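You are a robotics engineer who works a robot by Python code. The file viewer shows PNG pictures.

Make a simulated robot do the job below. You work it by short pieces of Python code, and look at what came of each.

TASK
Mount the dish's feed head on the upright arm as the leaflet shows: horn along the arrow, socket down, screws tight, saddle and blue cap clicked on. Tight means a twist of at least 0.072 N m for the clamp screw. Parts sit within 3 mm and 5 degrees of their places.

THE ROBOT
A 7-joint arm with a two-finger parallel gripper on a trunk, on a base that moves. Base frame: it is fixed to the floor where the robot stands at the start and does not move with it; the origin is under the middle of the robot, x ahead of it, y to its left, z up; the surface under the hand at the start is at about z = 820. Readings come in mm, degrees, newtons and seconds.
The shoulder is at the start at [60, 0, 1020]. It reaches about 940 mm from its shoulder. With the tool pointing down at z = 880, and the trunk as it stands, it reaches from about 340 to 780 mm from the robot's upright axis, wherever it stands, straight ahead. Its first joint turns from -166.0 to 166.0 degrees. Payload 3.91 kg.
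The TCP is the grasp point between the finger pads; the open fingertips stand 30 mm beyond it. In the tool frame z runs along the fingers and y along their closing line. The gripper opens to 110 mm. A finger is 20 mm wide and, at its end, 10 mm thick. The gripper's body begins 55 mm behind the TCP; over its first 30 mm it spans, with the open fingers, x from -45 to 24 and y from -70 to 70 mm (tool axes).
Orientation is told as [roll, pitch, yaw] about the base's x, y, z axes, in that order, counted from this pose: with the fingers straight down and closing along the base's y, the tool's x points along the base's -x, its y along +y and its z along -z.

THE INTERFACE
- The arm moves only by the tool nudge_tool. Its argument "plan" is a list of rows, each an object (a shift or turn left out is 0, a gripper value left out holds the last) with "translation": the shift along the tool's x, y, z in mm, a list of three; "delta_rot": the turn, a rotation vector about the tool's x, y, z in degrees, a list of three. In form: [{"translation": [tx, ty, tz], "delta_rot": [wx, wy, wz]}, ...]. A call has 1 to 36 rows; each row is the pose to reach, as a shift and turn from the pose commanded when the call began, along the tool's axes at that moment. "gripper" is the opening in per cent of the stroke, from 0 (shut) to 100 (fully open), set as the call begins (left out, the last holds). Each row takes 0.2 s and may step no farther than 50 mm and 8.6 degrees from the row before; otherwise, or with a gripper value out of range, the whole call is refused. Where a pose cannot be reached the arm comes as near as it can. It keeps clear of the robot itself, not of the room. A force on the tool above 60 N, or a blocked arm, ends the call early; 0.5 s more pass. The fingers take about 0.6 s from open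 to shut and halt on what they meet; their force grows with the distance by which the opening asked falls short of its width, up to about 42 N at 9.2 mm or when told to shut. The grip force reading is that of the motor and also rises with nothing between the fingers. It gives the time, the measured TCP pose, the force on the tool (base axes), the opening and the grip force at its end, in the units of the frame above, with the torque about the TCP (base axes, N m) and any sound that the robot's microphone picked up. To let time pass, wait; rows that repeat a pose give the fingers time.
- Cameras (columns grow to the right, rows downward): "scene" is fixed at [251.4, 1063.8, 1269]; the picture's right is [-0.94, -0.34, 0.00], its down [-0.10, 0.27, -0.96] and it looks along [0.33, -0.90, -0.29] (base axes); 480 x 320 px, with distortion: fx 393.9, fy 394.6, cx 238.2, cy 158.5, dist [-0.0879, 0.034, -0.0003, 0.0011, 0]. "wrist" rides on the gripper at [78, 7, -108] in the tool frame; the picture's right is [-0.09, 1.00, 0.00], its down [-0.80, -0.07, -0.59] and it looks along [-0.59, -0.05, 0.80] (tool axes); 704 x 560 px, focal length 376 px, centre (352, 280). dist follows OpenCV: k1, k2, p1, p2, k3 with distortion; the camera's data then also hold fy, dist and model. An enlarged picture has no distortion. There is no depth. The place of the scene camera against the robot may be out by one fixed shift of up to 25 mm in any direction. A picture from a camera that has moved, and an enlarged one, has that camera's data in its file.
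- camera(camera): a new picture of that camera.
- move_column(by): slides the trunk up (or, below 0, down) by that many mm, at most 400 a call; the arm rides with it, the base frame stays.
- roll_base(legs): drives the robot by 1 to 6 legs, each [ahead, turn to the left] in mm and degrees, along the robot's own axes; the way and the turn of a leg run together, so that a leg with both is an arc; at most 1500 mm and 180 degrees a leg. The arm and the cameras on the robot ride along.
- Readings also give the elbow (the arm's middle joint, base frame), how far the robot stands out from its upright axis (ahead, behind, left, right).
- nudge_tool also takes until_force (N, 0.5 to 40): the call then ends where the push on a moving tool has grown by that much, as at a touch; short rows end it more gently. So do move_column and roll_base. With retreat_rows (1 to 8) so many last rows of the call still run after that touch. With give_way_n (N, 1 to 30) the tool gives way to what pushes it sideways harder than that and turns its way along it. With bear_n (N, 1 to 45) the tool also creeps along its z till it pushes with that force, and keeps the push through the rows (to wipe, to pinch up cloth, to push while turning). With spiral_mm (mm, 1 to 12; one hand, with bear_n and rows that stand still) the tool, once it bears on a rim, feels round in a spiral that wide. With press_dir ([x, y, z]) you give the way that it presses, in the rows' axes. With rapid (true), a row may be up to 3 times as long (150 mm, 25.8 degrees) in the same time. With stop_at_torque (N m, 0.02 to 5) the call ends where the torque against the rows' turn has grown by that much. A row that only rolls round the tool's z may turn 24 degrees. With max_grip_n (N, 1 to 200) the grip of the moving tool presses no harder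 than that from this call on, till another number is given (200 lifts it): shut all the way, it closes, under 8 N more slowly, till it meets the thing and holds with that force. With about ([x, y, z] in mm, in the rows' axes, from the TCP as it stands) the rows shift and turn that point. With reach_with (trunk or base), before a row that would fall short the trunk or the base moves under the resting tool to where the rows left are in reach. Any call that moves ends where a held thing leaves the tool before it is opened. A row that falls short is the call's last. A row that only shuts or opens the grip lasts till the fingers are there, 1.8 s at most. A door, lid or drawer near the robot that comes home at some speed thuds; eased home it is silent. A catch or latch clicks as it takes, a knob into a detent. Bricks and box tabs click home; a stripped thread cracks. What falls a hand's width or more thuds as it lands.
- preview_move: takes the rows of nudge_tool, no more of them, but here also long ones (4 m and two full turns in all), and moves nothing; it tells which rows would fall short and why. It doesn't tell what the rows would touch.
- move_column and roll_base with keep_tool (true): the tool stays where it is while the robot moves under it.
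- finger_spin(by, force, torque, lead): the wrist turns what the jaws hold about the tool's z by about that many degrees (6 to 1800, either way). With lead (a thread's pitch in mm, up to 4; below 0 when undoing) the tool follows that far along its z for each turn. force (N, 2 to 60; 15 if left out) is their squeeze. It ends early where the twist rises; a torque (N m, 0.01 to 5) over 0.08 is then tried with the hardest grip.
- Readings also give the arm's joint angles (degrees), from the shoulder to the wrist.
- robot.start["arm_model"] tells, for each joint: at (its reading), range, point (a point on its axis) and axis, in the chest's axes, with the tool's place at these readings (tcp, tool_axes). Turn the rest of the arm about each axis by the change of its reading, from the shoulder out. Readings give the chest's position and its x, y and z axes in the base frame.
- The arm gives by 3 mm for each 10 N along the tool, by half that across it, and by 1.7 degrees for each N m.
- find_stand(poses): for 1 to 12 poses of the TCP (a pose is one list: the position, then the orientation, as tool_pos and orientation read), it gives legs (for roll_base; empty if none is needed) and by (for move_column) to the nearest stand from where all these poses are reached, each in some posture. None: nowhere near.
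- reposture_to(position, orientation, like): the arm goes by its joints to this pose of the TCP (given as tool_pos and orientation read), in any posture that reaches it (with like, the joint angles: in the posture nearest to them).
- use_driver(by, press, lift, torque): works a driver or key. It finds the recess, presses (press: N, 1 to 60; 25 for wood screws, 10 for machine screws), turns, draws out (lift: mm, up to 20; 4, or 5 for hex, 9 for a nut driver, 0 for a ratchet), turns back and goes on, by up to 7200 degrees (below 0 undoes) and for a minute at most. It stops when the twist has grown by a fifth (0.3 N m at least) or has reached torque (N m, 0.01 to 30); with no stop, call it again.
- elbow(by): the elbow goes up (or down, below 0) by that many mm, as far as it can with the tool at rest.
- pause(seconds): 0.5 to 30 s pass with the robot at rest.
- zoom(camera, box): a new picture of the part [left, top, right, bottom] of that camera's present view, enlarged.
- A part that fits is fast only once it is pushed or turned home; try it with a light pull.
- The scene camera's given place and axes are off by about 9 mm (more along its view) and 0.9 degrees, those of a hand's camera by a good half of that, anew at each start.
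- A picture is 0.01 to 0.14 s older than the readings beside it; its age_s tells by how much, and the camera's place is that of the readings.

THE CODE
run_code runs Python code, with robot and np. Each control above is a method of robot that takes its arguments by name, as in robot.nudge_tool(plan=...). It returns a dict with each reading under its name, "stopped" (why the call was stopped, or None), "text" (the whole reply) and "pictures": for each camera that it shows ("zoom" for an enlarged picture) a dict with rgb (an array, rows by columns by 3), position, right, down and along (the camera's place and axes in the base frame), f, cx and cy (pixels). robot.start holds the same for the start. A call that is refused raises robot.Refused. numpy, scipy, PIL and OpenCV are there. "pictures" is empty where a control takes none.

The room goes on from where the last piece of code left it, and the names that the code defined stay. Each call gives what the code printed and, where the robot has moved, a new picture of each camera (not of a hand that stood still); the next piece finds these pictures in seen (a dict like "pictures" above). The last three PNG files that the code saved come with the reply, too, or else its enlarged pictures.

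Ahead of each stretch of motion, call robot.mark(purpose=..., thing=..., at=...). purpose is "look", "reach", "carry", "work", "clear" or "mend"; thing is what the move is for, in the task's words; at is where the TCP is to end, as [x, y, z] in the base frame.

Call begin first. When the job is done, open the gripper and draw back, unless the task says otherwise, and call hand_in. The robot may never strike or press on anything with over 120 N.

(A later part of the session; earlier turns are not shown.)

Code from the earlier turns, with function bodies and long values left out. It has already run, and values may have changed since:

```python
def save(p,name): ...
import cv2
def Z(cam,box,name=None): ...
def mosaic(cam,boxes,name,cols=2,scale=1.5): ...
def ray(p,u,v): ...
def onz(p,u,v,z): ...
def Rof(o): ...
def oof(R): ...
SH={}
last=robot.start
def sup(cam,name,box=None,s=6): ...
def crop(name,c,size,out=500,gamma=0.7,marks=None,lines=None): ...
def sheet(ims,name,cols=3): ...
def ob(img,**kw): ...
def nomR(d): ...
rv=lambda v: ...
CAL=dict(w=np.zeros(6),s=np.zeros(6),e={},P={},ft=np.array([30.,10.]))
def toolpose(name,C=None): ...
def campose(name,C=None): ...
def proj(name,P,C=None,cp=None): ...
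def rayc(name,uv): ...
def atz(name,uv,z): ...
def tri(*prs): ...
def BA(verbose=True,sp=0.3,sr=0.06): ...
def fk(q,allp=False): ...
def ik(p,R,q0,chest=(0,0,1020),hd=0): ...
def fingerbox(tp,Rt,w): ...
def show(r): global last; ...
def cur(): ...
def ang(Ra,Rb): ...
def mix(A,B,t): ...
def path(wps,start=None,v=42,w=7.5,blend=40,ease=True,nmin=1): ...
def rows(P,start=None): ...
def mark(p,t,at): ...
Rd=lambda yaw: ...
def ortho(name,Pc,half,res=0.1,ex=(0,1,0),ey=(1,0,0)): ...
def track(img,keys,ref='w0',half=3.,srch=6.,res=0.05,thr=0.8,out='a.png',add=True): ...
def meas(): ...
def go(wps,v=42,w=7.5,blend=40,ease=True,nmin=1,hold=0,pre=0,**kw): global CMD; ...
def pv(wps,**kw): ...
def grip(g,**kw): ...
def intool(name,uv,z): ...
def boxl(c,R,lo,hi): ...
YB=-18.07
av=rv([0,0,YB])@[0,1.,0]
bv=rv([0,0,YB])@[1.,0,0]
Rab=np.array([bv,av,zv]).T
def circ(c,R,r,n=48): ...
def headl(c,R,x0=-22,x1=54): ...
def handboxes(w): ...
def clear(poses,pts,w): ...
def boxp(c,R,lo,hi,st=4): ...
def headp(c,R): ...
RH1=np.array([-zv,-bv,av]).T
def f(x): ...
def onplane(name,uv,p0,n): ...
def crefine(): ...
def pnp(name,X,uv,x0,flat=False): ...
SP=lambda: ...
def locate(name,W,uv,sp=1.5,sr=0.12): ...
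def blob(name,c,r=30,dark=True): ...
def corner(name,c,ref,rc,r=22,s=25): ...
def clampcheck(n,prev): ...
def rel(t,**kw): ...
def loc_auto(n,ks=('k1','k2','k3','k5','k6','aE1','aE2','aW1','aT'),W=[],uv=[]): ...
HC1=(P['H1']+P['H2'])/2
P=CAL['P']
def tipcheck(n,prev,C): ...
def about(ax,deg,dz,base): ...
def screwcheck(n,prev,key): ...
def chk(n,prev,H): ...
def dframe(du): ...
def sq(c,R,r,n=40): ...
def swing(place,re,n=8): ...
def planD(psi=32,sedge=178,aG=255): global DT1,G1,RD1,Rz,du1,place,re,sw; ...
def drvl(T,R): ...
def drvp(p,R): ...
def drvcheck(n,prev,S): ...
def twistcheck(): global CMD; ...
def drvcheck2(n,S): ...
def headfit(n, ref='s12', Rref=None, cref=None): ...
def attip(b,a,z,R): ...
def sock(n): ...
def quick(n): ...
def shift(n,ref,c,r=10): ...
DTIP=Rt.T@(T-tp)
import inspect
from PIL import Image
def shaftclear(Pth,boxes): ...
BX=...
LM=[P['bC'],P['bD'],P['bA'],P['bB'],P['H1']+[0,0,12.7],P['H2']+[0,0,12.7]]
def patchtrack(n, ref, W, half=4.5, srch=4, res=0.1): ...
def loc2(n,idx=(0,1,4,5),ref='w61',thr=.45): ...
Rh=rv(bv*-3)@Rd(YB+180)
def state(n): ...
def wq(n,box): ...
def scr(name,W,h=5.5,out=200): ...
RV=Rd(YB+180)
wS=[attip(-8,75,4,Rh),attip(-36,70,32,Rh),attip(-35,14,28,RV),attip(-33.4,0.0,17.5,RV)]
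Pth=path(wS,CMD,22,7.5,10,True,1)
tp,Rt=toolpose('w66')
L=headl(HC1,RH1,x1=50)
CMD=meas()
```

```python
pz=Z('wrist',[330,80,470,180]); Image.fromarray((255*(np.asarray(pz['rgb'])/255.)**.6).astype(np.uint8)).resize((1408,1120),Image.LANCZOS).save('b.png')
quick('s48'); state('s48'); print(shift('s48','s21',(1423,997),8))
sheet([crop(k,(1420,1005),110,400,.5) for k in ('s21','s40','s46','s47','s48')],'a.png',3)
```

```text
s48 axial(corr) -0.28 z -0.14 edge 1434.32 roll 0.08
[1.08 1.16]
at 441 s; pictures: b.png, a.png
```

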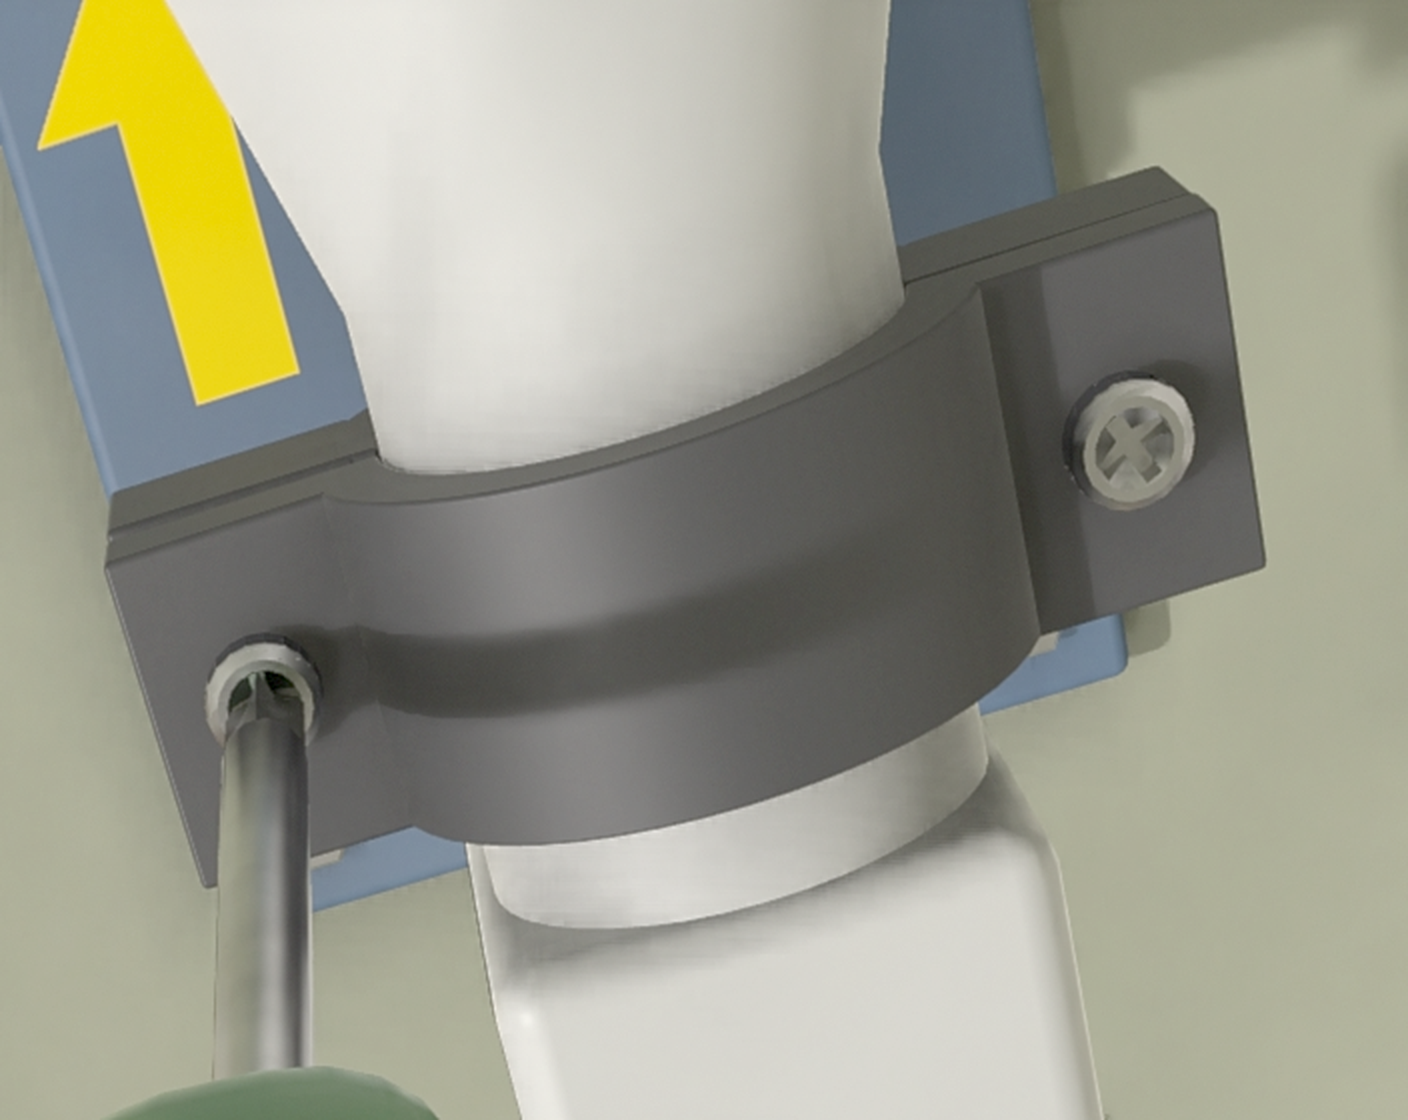

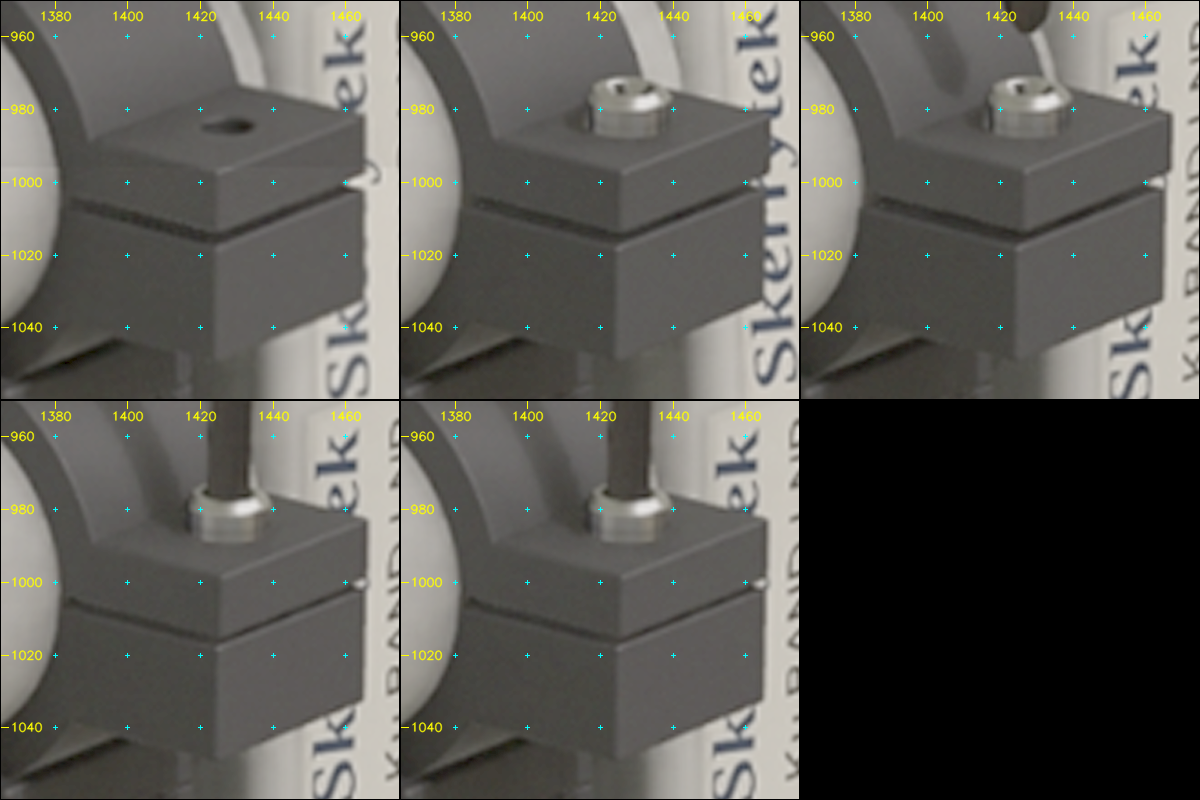

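```python
m0=meas()
pl=[dict(translation=[0,0,1.5]),dict(translation=[0,0,3.])]+[dict(translation=[0,0,3.],delta_rot=[0,0,float(a)]) for a in np.arange(1.5,22,1.5)]
r=show(robot.nudge_tool(plan=pl,about=[float(x) for x in DTIP],stop_at_torque=0.11))
CMD=meas(); print('rolled',ang(m0[1],CMD[1]),CMD[0]-m0[0])
quick('s49'); state('s49'); print(shift('s49','s21',(1423,997),8))
```

```text
t: 442.6
tool_pos: [535.7, 236.9, 1165.7]
orientation: [0.3, -0.2, -120.9]
force: [0.1, -0.4, 0.4]
ft_torque: [-0.03, 0.04, 0.19]
width: 32.4
grip_force: 42.2
joint angles: [-37.4, 24.2, -15.2, 84.3, 6.1, 72.3, 142.5]
elbow: [216.1, 106.1, 1440.0]
joints allow a turn about the tool's z of: [30.0, -360.0]
robot x, y, heading: [1.6, -2.3, 0.2]
chest position: [-0.4, 0.3, 1109.5]
stopped in row 5: the torque grew by the amount asked; the commanded pose is now the measured one
rolled 1.2660002195351578 [1.16 1.11 1.07]
s49 axial(corr) 0.01 z -0.01 edge 1434.79 roll 0.51
[0.63 1.69]
at 443 s; pictures: scene, wrist, 1827_zoom.png
```

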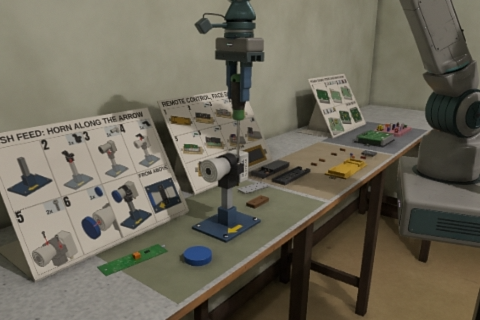

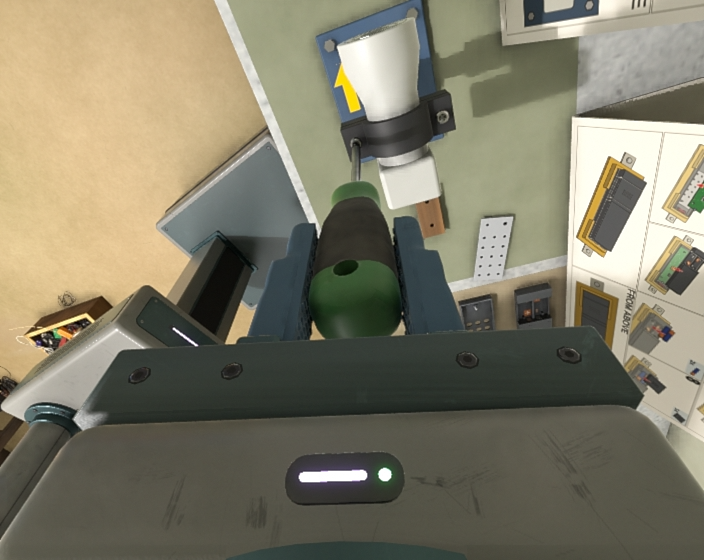

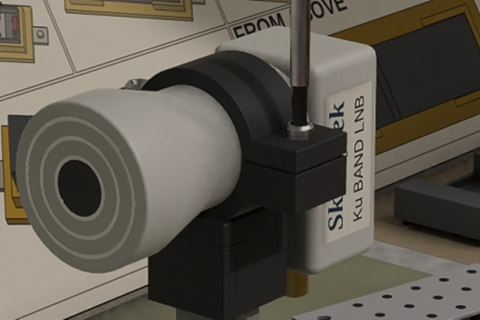

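```python
t0=(CMD[0]+CMD[1]@DTIP-HC1)@Rab; print(t0)
R0=rv([0,0,1.5])@CMD[1]
wF=[(CMD[0]+[0,0,10],R0),attip(-31,0,37,Rd(-108)),attip(31,0,37,Rd(-75)),attip(32.9,0,18,Rd(-62))]
Pth=path(wF,CMD,16,7.5,8,True,1); print(np.array([(p+R@DTIP-HC1)@Rab for p,R in Pth]))
mark('reach','clamp screw',wF[-1][0])
r=go(wF,v=16,blend=8)
quick('s50'); state('s50')
sup('wrist','w67',[230,0,460,220]); CAL['e']['w67']=np.zeros(6)
tp,Rt=toolpose('w67'); L=headl(HC1,RH1,x1=50)
sheet([crop('w67',(2050,650),1300,1000,.8,marks=[proj('w67',tp+Rt@DTIP)]+[proj('w67',x) for x in LM])],'a.png',1)
print((tp+Rt@DTIP-HC1)@Rab)
```

```text
[-32.91  -1.25   8.75]
[[-32.88  -1.22  14.95]
 [-32.73  -1.33  19.72]
 [-32.59  -1.46  20.95]
 [-32.47  -1.57  22.17]
 [-32.37  -1.63  23.4 ]
 [-32.28  -1.66  24.63]
 [-32.19  -1.66  25.85]
 [-32.11  -1.62  27.08]
 [-32.03  -1.54  28.31]
 [-31.94  -1.42  29.53]
 [-31.84  -1.26  30.76]
 [-31.72  -1.07  31.99]
 [-31.59  -0.85  33.22]
 [-31.43  -0.6   34.44]
 [-31.24  -0.33  35.67]
 [-26.78  -0.03  36.96]
 [-12.86  -0.05  37.  ]
 [  0.78  -0.07  37.  ]
 [ 14.44  -0.06  37.  ]
 [ 27.45  -0.02  36.44]
 [ 31.83  -0.01  28.61]
 [ 32.54  -0.01  21.54]
 [ 32.9    0.    18.  ]]
rows 23
t: 445.5
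tool_pos: [538.1, 235.1, 1187.2]
orientation: [-0.2, 0.3, 166.2]
force: [-0.3, -0.2, -1.3]
ft_torque: [0.02, 0.0, 0.01]
width: 32.4
grip_force: 41.9
joint angles: [-66.8, 73.1, -114.0, 81.8, 75.5, 115.0, 172.0]
elbow: [231.6, 314.8, 1236.6]
out of reach, approached as far as the arm can: row 12 (row 12: joint 6, 7 at its end (1 is at the shoulder); short by 2.0 mm and 4.0 degrees)
joints allow a turn about the tool's z of: [0.0, -360.0]
robot x, y, heading: [1.6, -2.3, 0.2]
chest position: [-0.1, 0.6, 1109.8]
aim [ 600.87  217.27 1175.25] [  0.   0. -62.] meas [ 538.59  235.77 1187.13] [   0.44    0.51 -110.31]
s50 axial(corr) 0.08 z 0.05 edge 1434.90 roll 0.61
[-31.18   0.73  29.84]
at 446 s; pictures: scene, wrist, a.png
```

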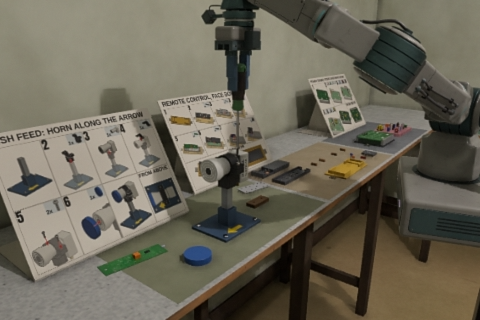

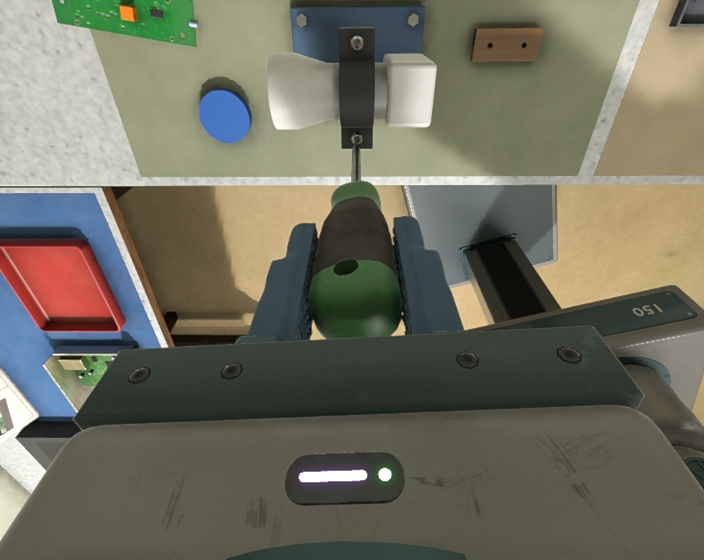

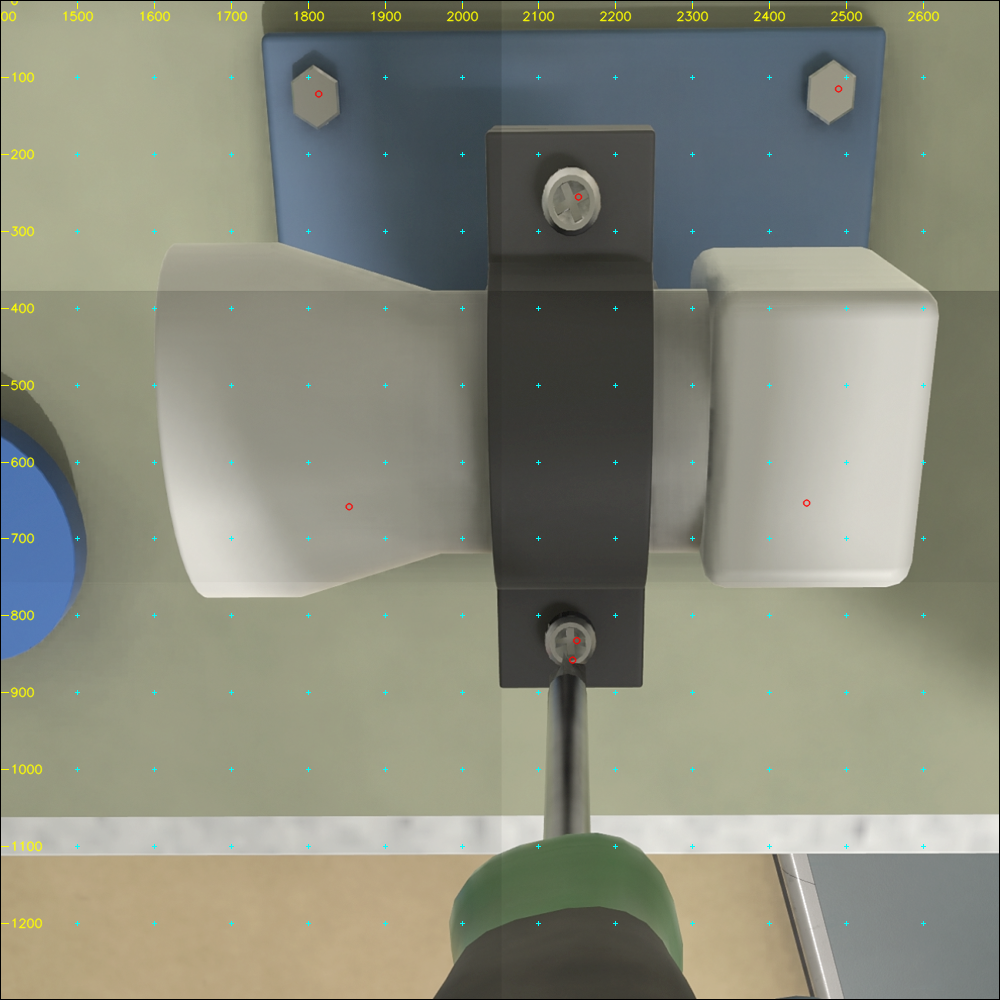

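```python
import types,builtins
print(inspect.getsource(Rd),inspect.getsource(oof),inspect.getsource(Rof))
R0=np.diag([-1.,1,-1])
used=set()
def names(c):
    import dis
    s={i.argval for i in dis.get_instructions(c) if i.opname=='LOAD_GLOBAL'}
    for k in c.co_consts:
        if isinstance(k,types.CodeType): s|=names(k)
    return s
todo=['go','attip','quick','state','mark','meas','pv','clear','swing','sup','loc2','loc_auto','ik','fk','crop','sheet','toolpose','atz','tri','onplane','intool','grip','rel','ortho','shift','Rd','headl']; seen_=set()
while todo:
    n_=todo.pop()
    if n_ in seen_ or n_ not in globals(): continue
    seen_.add(n_); v_=globals()[n_]
    if isinstance(v_,types.FunctionType) and v_.__globals__ is globals(): todo+=list(names(v_.__code__))
print(sorted((k,type(globals()[k]).__name__) for k in seen_ if not isinstance(globals()[k],types.ModuleType)))
CMD=meas(); print(CMD[0],oof(CMD[1]),last['stopped'])
wF=[attip(-28,0,39,Rd(190)),attip(28,0,39,Rd(-88)),attip(32.9,0,21,Rd(-62))]
Pth=path(wF,CMD,16,8,8,True,1); print(np.array([list((p+R@DTIP-HC1)@Rab)+[oof(R)[2]] for p,R in Pth])); pv(wF,v=16,w=8,blend=8)
```

```text
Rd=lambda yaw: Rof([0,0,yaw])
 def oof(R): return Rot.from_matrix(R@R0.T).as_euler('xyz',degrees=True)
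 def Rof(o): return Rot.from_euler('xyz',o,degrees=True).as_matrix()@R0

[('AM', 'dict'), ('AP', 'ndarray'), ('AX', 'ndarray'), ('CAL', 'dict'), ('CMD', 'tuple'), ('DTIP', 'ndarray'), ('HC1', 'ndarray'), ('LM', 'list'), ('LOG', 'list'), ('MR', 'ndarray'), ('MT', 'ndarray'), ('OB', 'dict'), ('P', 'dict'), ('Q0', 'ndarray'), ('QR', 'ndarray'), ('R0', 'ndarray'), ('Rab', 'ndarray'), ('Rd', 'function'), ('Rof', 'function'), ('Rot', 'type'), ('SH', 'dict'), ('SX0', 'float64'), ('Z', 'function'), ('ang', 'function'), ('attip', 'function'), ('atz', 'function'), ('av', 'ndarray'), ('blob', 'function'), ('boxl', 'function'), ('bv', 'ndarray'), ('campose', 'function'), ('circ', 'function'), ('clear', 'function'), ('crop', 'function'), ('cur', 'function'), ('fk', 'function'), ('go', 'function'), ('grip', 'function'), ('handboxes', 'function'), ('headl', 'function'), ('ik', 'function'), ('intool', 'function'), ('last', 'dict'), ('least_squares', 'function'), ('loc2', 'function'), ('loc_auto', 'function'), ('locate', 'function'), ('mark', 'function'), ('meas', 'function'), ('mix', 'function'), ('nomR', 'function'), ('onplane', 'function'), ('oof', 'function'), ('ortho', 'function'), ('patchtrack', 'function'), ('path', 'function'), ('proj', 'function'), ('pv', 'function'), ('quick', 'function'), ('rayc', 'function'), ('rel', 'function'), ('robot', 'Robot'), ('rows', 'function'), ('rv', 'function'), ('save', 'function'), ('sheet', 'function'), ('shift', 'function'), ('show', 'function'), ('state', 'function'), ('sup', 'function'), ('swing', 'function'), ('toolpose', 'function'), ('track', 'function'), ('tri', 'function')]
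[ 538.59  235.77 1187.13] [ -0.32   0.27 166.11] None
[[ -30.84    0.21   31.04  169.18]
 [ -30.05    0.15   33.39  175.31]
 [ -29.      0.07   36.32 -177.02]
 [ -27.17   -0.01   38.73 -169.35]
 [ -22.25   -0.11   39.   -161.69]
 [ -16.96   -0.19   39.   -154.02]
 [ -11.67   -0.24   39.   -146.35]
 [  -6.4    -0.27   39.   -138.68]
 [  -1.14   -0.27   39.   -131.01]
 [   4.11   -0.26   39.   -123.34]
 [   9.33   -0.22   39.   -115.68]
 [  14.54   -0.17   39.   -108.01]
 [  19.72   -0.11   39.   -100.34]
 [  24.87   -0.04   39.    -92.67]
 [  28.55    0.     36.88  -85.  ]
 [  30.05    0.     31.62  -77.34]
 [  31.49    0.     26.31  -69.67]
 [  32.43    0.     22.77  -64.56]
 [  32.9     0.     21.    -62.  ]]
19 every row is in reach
at 446 s; pictures: scene, wrist
```

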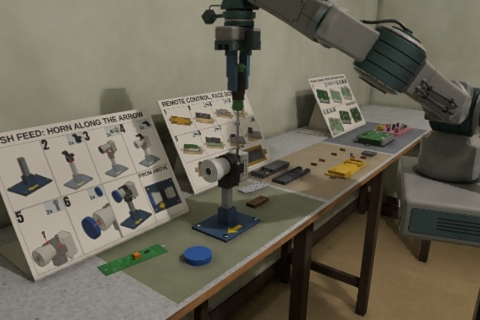

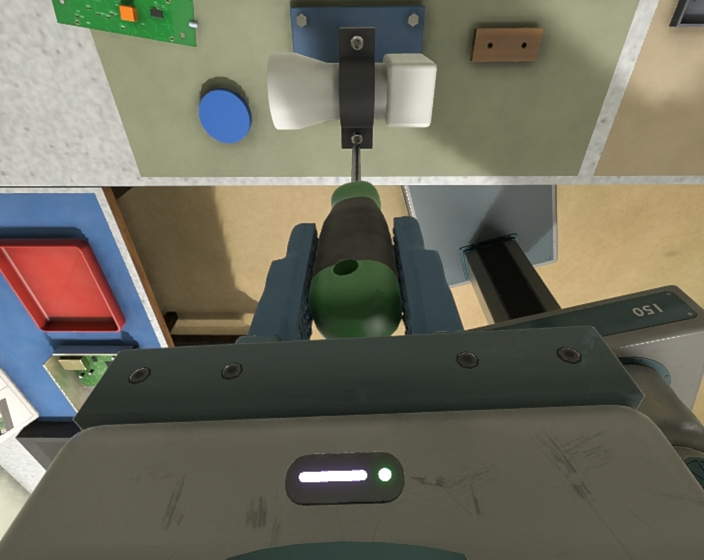

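```python
wF=[attip(-28,0,39,Rd(190)),attip(28,0,39,Rd(-88)),attip(32.9,0,19,Rd(-62))]
mark('mend','clamp screw',wF[-1][0])
r=go(wF,v=16,w=8,blend=8); CMD=meas()
quick('s51'); state('s51')
sup('wrist','w68',[230,0,460,220]); CAL['e']['w68']=np.zeros(6)
tp,Rt=toolpose('w68')
sheet([crop('w68',(2050,650),1300,1000,.8,marks=[proj('w68',tp+Rt@DTIP)]+[proj('w68',x) for x in LM])],'a.png',1)
print((tp+Rt@DTIP-HC1)@Rab)
```

```text
rows 19
t: 449.8
tool_pos: [598.8, 215.1, 1175.7]
orientation: [-0.4, -0.3, -62.5]
force: [0.0, -0.1, -0.8]
ft_torque: [-0.01, 0.03, -0.01]
width: 32.4
grip_force: 41.7
joint angles: [-57.5, 49.3, -73.2, 70.0, 46.1, 91.1, 55.8]
elbow: [248.3, 228.9, 1348.2]
joints allow a turn about the tool's z of: [120.0, -250.0]
robot x, y, heading: [1.6, -2.3, 0.2]
chest position: [-0.3, 0.4, 1109.8]
aim [ 598.08  215.28 1176.26] [  0.   0. -62.] meas [ 599.49  216.13 1175.87] [ -0.36  -0.3  -62.47]
s51 axial(corr) 0.09 z 0.05 edge 1435.09 roll 0.70
[34.04  0.32 18.69]
at 450 s; pictures: scene, wrist, a.png
```

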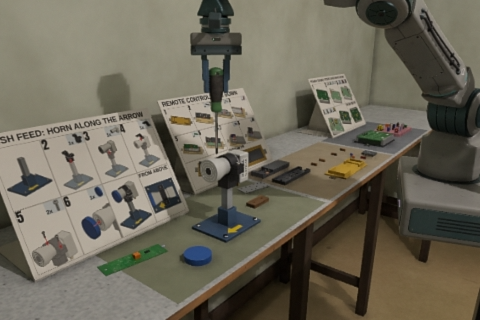

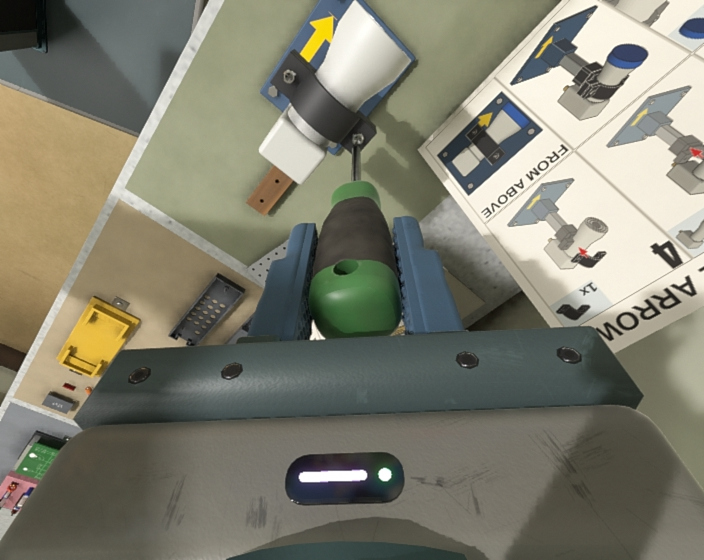

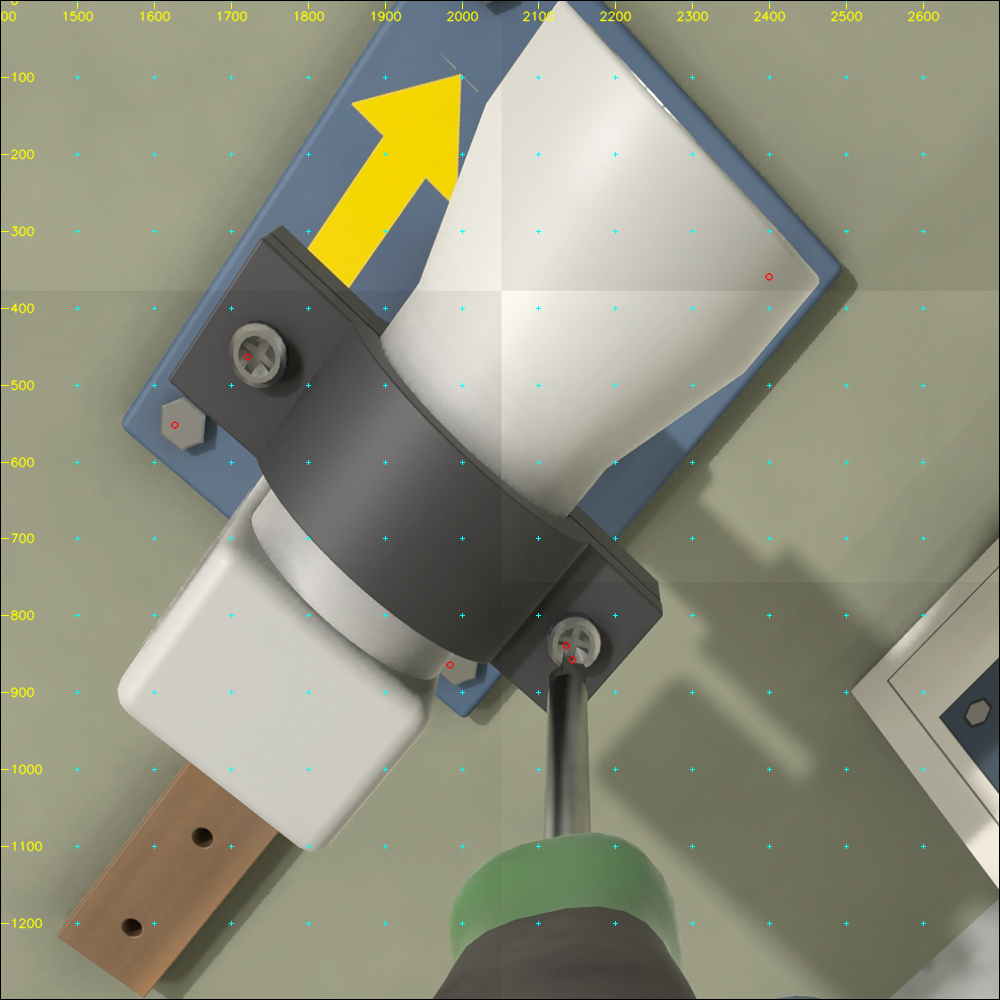

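```python
LM[4]=P['H1']+[0,0,12.1]
loc2('w68',idx=(2,4,5),ref='w61',thr=.3)
tp,Rt=toolpose('w68')
sheet([crop('w68',(2145,860),140,500,.6,marks=[proj('w68',LM[5]),proj('w68',tp+Rt@DTIP)]),crop('w63',(2145,860),140,500,.6,marks=[proj('w63',toolpose('w63')[0]+toolpose('w63')[1]@DTIP)]),crop('s51',proj('s51',LM[5]+[0,0,5]),60,500,.6,marks=[proj('s51',LM[5]),proj('s51',tp+Rt@DTIP)])],'b.png',3)
```

```text
[0.69, 0.43, 0.35]
locate [-1.56  0.44  2.87 -0.2  -0.04 -0.3 ] res [-0.1  0.3  0.3 -1.  -0.4  1. ]
tip [32.73 -0.32 21.57]
at 450 s; pictures: b.png
```

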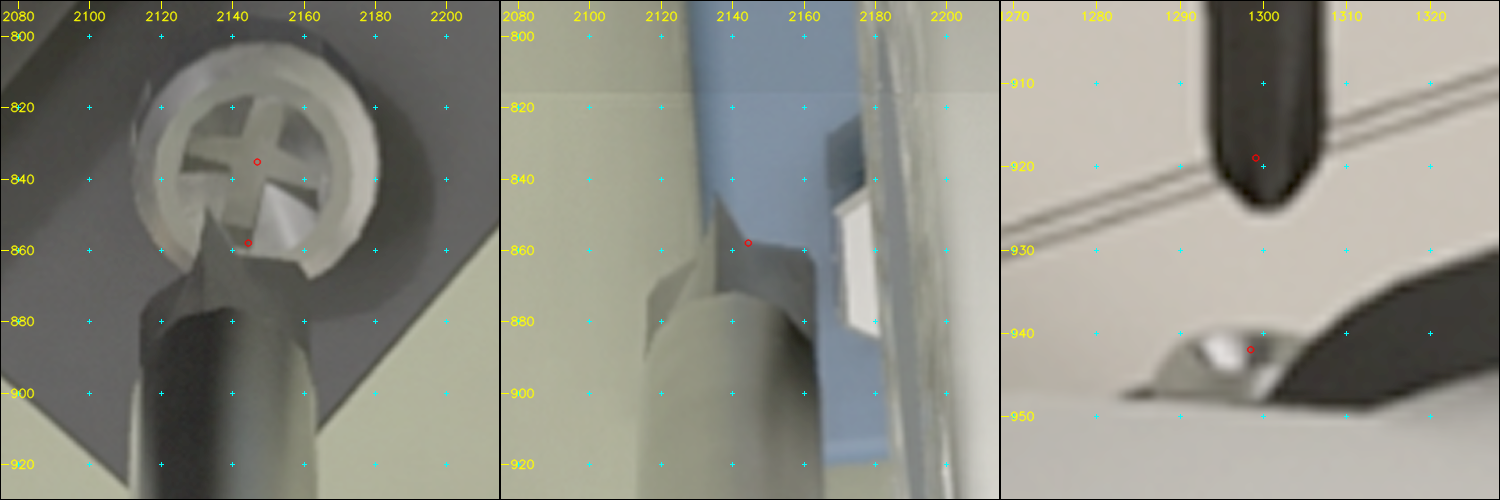

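```python
mark('work','clamp screw',CMD[0]-[0,0,10])
r=show(robot.use_driver(by=540,press=10,lift=4,torque=0.14)); CMD=meas()
quick('s52'); state('s52'); print(shift('s52','s21',(1423,997),8)); print('tip',(CMD[0]+CMD[1]@DTIP-HC1)@Rab)
```

```text
t: 488.7
tool_pos: [600.3, 213.9, 1165.1]
orientation: [-0.3, 0.4, -6.0]
force: [0.2, -0.6, -0.2]
ft_torque: [-0.05, -0.07, -0.02]
width: 32.3
grip_force: 41.8
joint angles: [-45.9, 37.4, -42.2, 70.6, 24.4, 81.2, 11.9]
elbow: [253.5, 164.0, 1393.2]
robot x, y, heading: [1.6, -2.3, 0.2]
chest position: [0.4, -0.4, 1107.6]
turned: 339.0
stopped: the twist has grown
s52 axial(corr) -0.61 z -0.39 edge 1436.59 roll 0.90
[0.52 0.54]
tip [32.05  1.07  8.74]
at 489 s; pictures: scene, wrist, 1857_zoom.png
```

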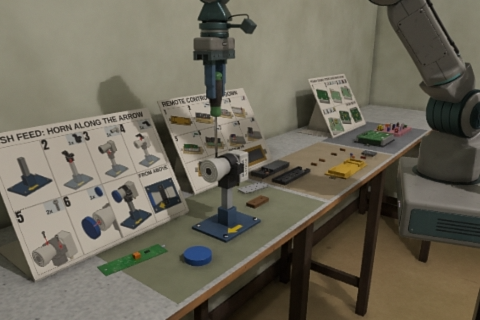

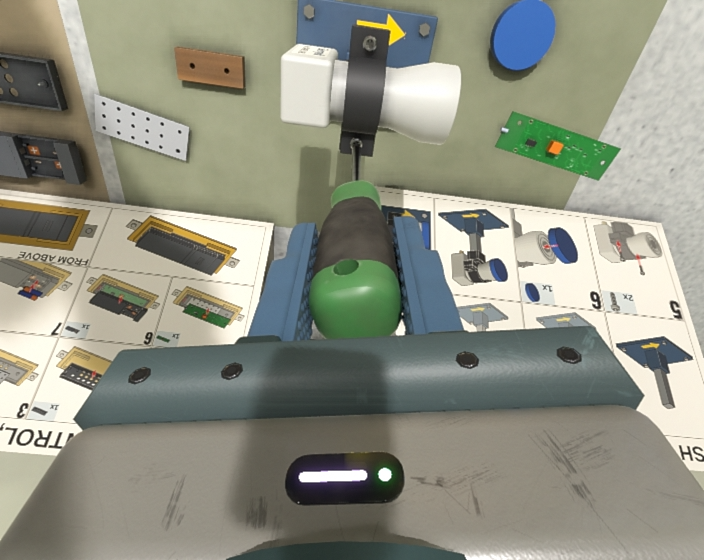

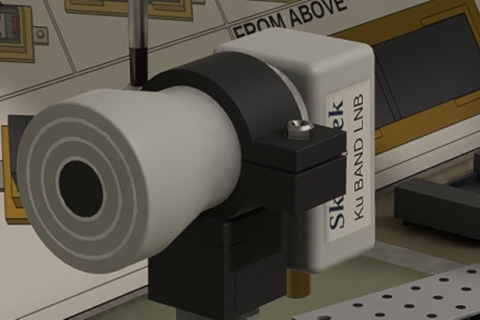

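```python
def twist2():
    global CMD
    m0=meas()
    pl=[dict(translation=[0,0,1.5]),dict(translation=[0,0,3.])]+[dict(translation=[0,0,3.],delta_rot=[0,0,float(a)]) for a in np.arange(1.5,22,1.5)]
    r=show(robot.nudge_tool(plan=pl,about=[float(x) for x in DTIP],stop_at_torque=0.11))
    CMD=meas(); print('rolled',ang(m0[1],CMD[1]),CMD[0]-m0[0])
twist2()
quick('s53'); state('s53'); print(shift('s53','s21',(1423,997),8))
sup('wrist','w69',[295,0,413,170]); CAL['e']['w69']=np.zeros(6)
sheet([scr(n,LM[i],h=6.5,out=260) for i in (5,4) for n in ('w66','w67','w68','w69')],'b.png',4)
sheet([crop(k,(1420,1005),110,400,.5) for k in ('s46','s51','s52','s53')],'a.png',4)
```

```text
t: 497.3
tool_pos: [598.7, 217.0, 1164.7]
orientation: [-0.4, 0.0, -26.9]
force: [0.7, -0.8, 8.1]
ft_torque: [-0.11, -0.05, 0.01]
width: 32.3
grip_force: 41.4
joint angles: [-47.9, 38.5, -46.0, 70.7, 26.5, 81.7, 31.6]
elbow: [249.7, 173.4, 1390.4]
joints allow a turn about the tool's z of: [160.0, -220.0]
robot x, y, heading: [1.6, -2.3, 0.2]
chest position: [-0.0, -0.6, 1107.7]
rolled 21.062051335531734 [-0.07  1.33 -0.09]
s53 axial(corr) -0.71 z -0.21 edge 1438.00 roll 1.48
[-0.67  0.76]
at 498 s; pictures: scene, wrist, b.png, a.png
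```

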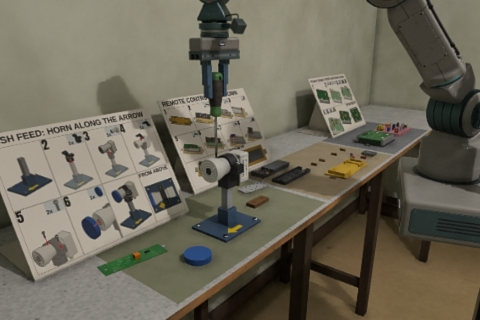

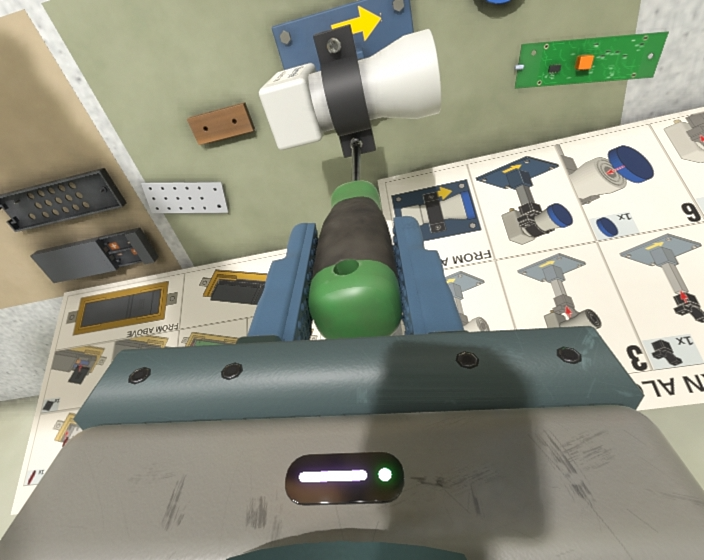

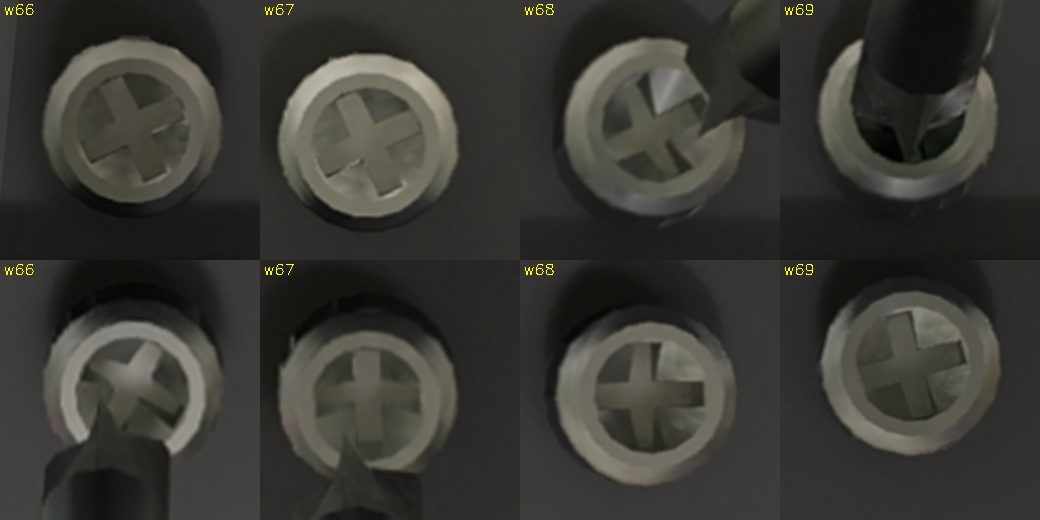

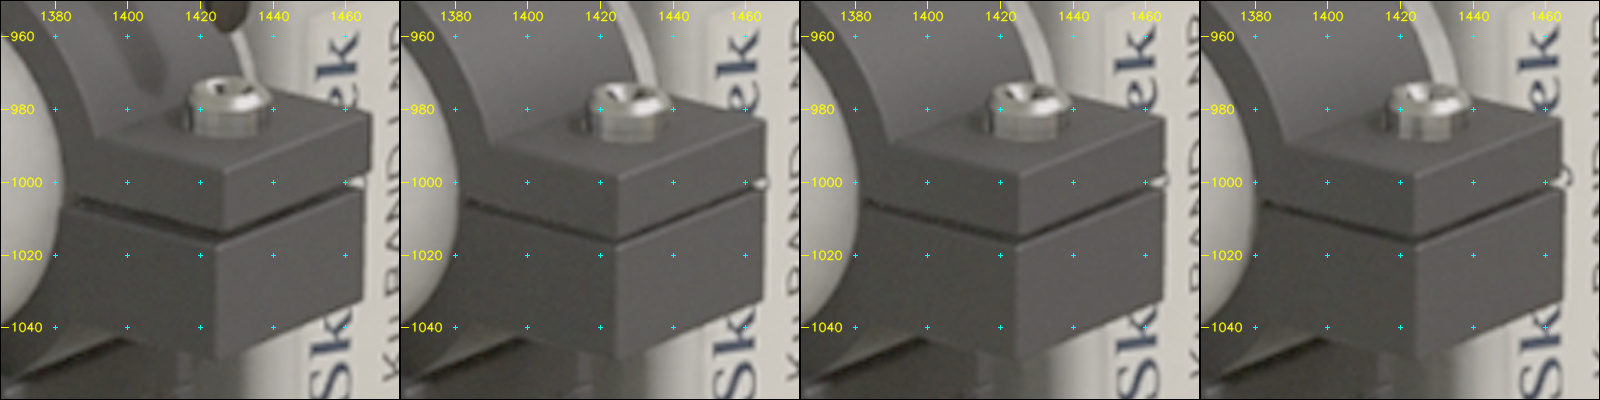

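```python
ks_=[k for k in SH if k[0]=='s' and k[1:].isdigit() and int(k[1:])>=24]; print(ks_)
def lab(im,t): cv2.putText(im,t,(im.shape[1]-60,im.shape[0]-8),0,.6,(255,0,0),2); return im
sheet([lab(crop(k,(1298,942),36,220,.7),k) for k in ks_],'a.png',7)
sheet([lab(crop(k,(1428,994),60,220,.5),k) for k in ks_],'b.png',7)
```

```text
['s25', 's28', 's32', 's34', 's38', 's42', 's43', 's44', 's45', 's47', 's48', 's49', 's51', 's52', 's54', 's55', 's56', 's57', 's58', 's59', 's60', 's61', 's63', 's40', 's41', 's46', 's50', 's53']
at 498 s; pictures: a.png, b.png
```

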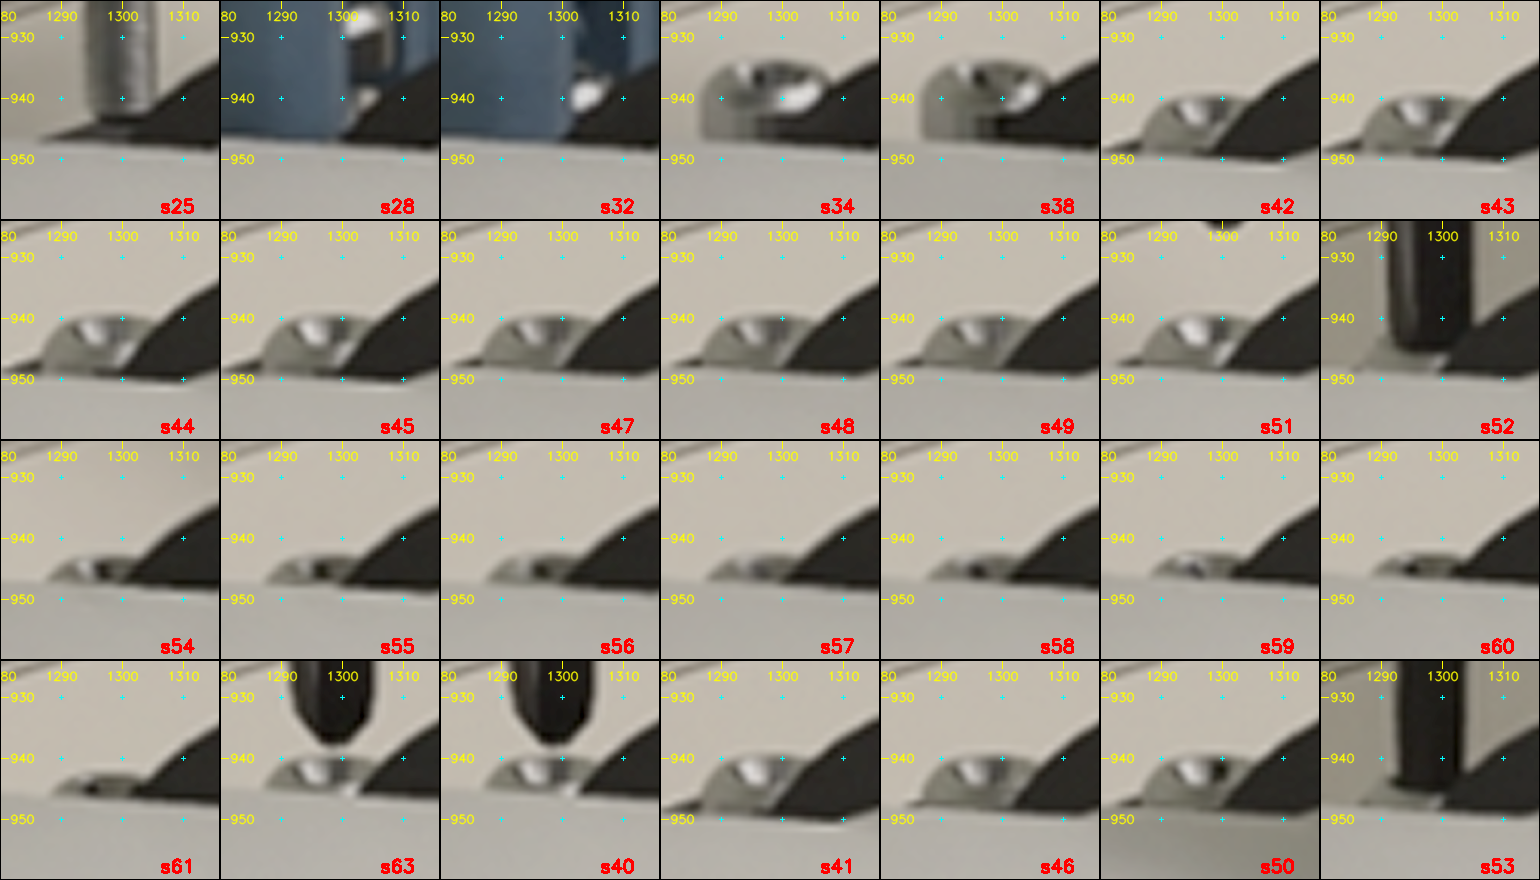

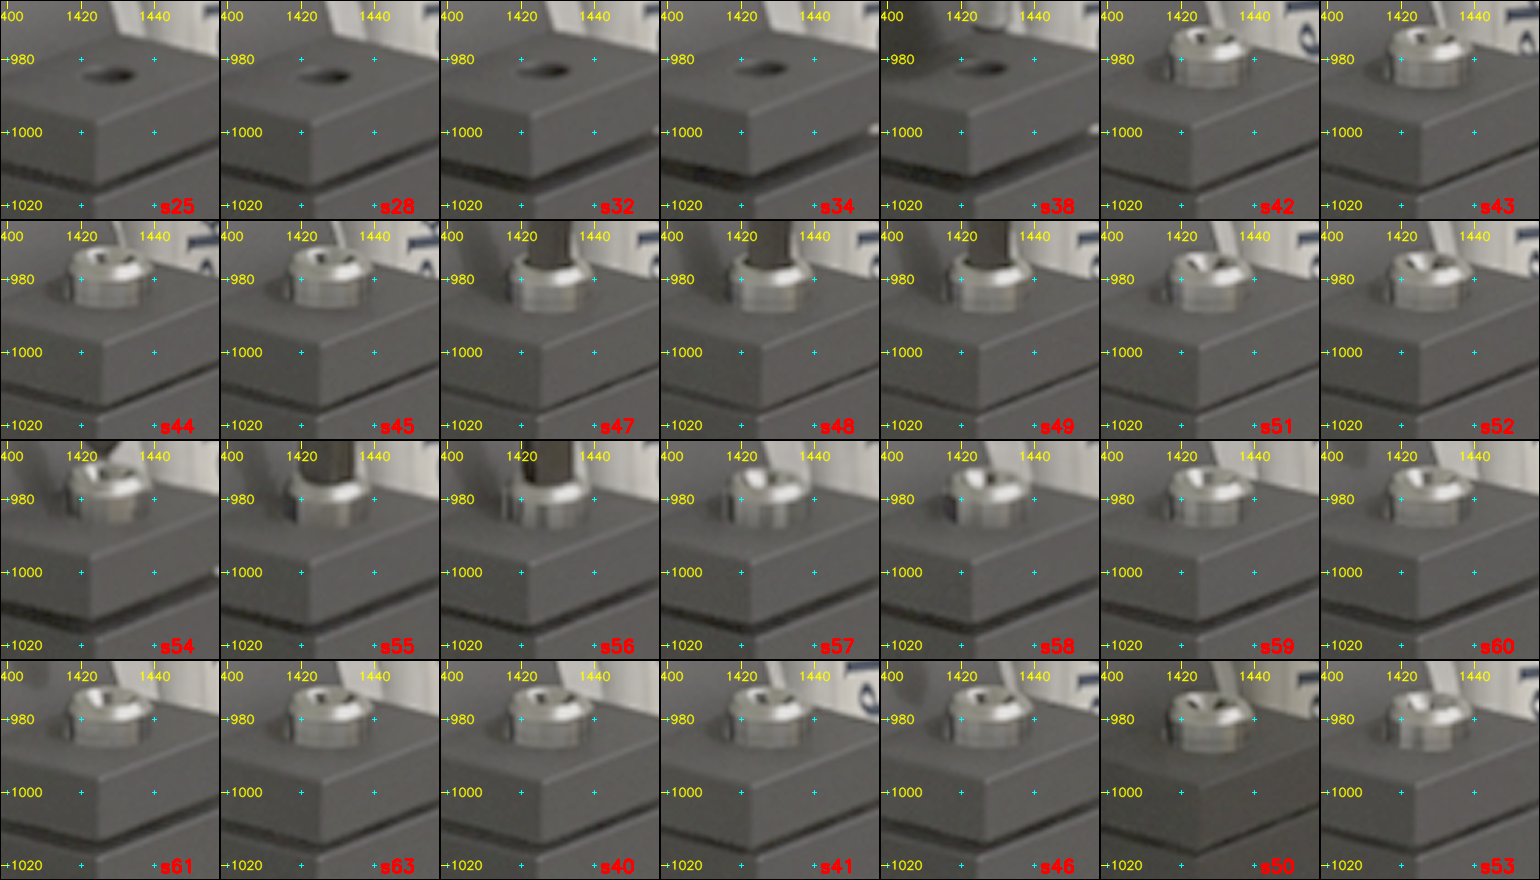

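```python
ws=[k for k in SH if k[0]=='w' and k[1:].isdigit() and int(k[1:])>=42]; print([(k,np.round(SH[k]['tp']).tolist(),np.round(SH[k]['to'][2])) for k in ws])
for k in ws: CAL['e'].setdefault(k,np.zeros(6))
ws2=[k for k in ws if k not in('w60','w62','w63','w64','w65')]
sheet([scr(n,LM[i],h=7,out=150) for i in (5,4) for n in ws2],'b.png',len(ws2))
for h in (12.7,12,11.3): print(h,proj('s46',P['H1']+[0,0,h]),proj('s46',P['H2']+[0,0,h]))
sheet([lab(crop(k,(1428,980),36,400,.7,marks=[proj(k,P['H1']+[0,0,12.7])]),k) for k in ('s46','s51','s53')]+[lab(crop(k,(1298,946),36,400,.7,marks=[proj(k,P['H2']+[0,0,12.7])]),k) for k in ('s46','s54','s53')],'a.png',3)
```

```text
[('w42', [529.0, 236.0, 1061.0], np.float64(-24.0)), ('w43', [583.0, -425.0, 898.0], np.float64(-18.0)), ('w44', [580.0, -428.0, 855.0], np.float64(-18.0)), ('w45', [412.0, 129.0, 856.0], np.float64(130.0)), ('w46', [410.0, 129.0, 856.0], np.float64(130.0)), ('w47', [395.0, 147.0, 838.0], np.float64(131.0)), ('w48', [398.0, 150.0, 837.0], np.float64(131.0)), ('w49', [600.0, 214.0, 1187.0], np.float64(62.0)), ('w50', [601.0, 214.0, 1176.0], np.float64(62.0)), ('w51', [599.0, 214.0, 1173.0], np.float64(-145.0)), ('w52', [599.0, 214.0, 1165.0], np.float64(-68.0)), ('w53', [535.0, 234.0, 1178.0], np.float64(-12.0)), ('w54', [536.0, 236.0, 1172.0], np.float64(-143.0)), ('w55', [537.0, 237.0, 1166.0], np.float64(110.0)), ('w56', [536.0, 235.0, 1166.0], np.float64(80.0)), ('w60', [548.0, 157.0, 1153.0], np.float64(162.0)), ('w62', [521.0, 202.0, 1102.0], np.float64(162.0)), ('w61', [514.0, 204.0, 1102.0], np.float64(162.0)), ('w63', [595.0, 303.0, 1150.0], np.float64(162.0)), ('w64', [592.0, 301.0, 1151.0], np.float64(162.0)), ('w65', [592.0, 298.0, 1152.0], np.float64(162.0)), ('w66', [537.0, 236.0, 1174.0], np.float64(162.0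)), ('w67', [538.0, 235.0, 1187.0], np.float64(166.0)), ('w68', [599.0, 215.0, 1176.0], np.float64(-62.0)), ('w69', [599.0, 217.0, 1165.0], np.float64(-27.0))]
12.7 [1427.43  973.94] [1298.52  942.  ]
12 [1427.42  975.68] [1298.53  943.67]
11.3 [1427.4   977.42] [1298.55  945.34]
at 498 s; pictures: a.png
```

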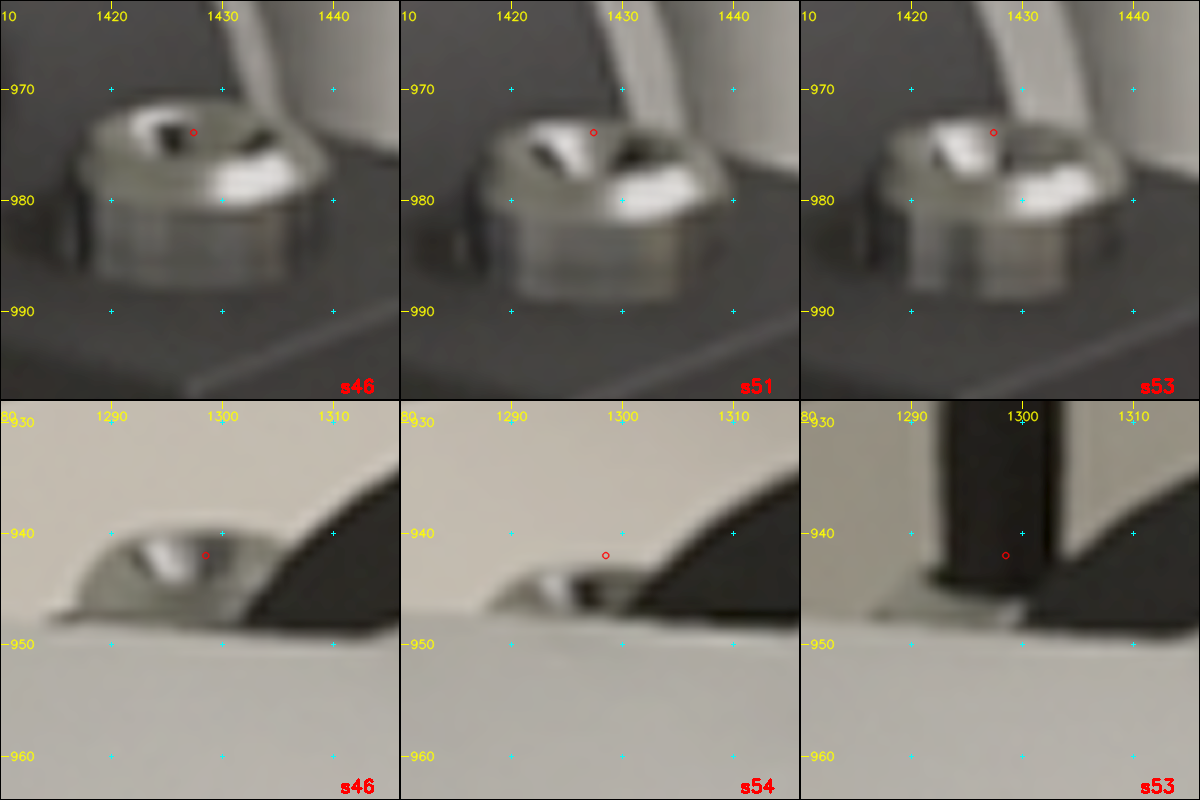

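```python
ws2=['w53','w54','w55','w56','w61','w67','w69']
sheet([scr(n,LM[i]-[0,0,.7],h=7,out=220) for i in (5,4) for n in ws2],'c.png',len(ws2))
```

```text
at 498 s; pictures: c.png
```

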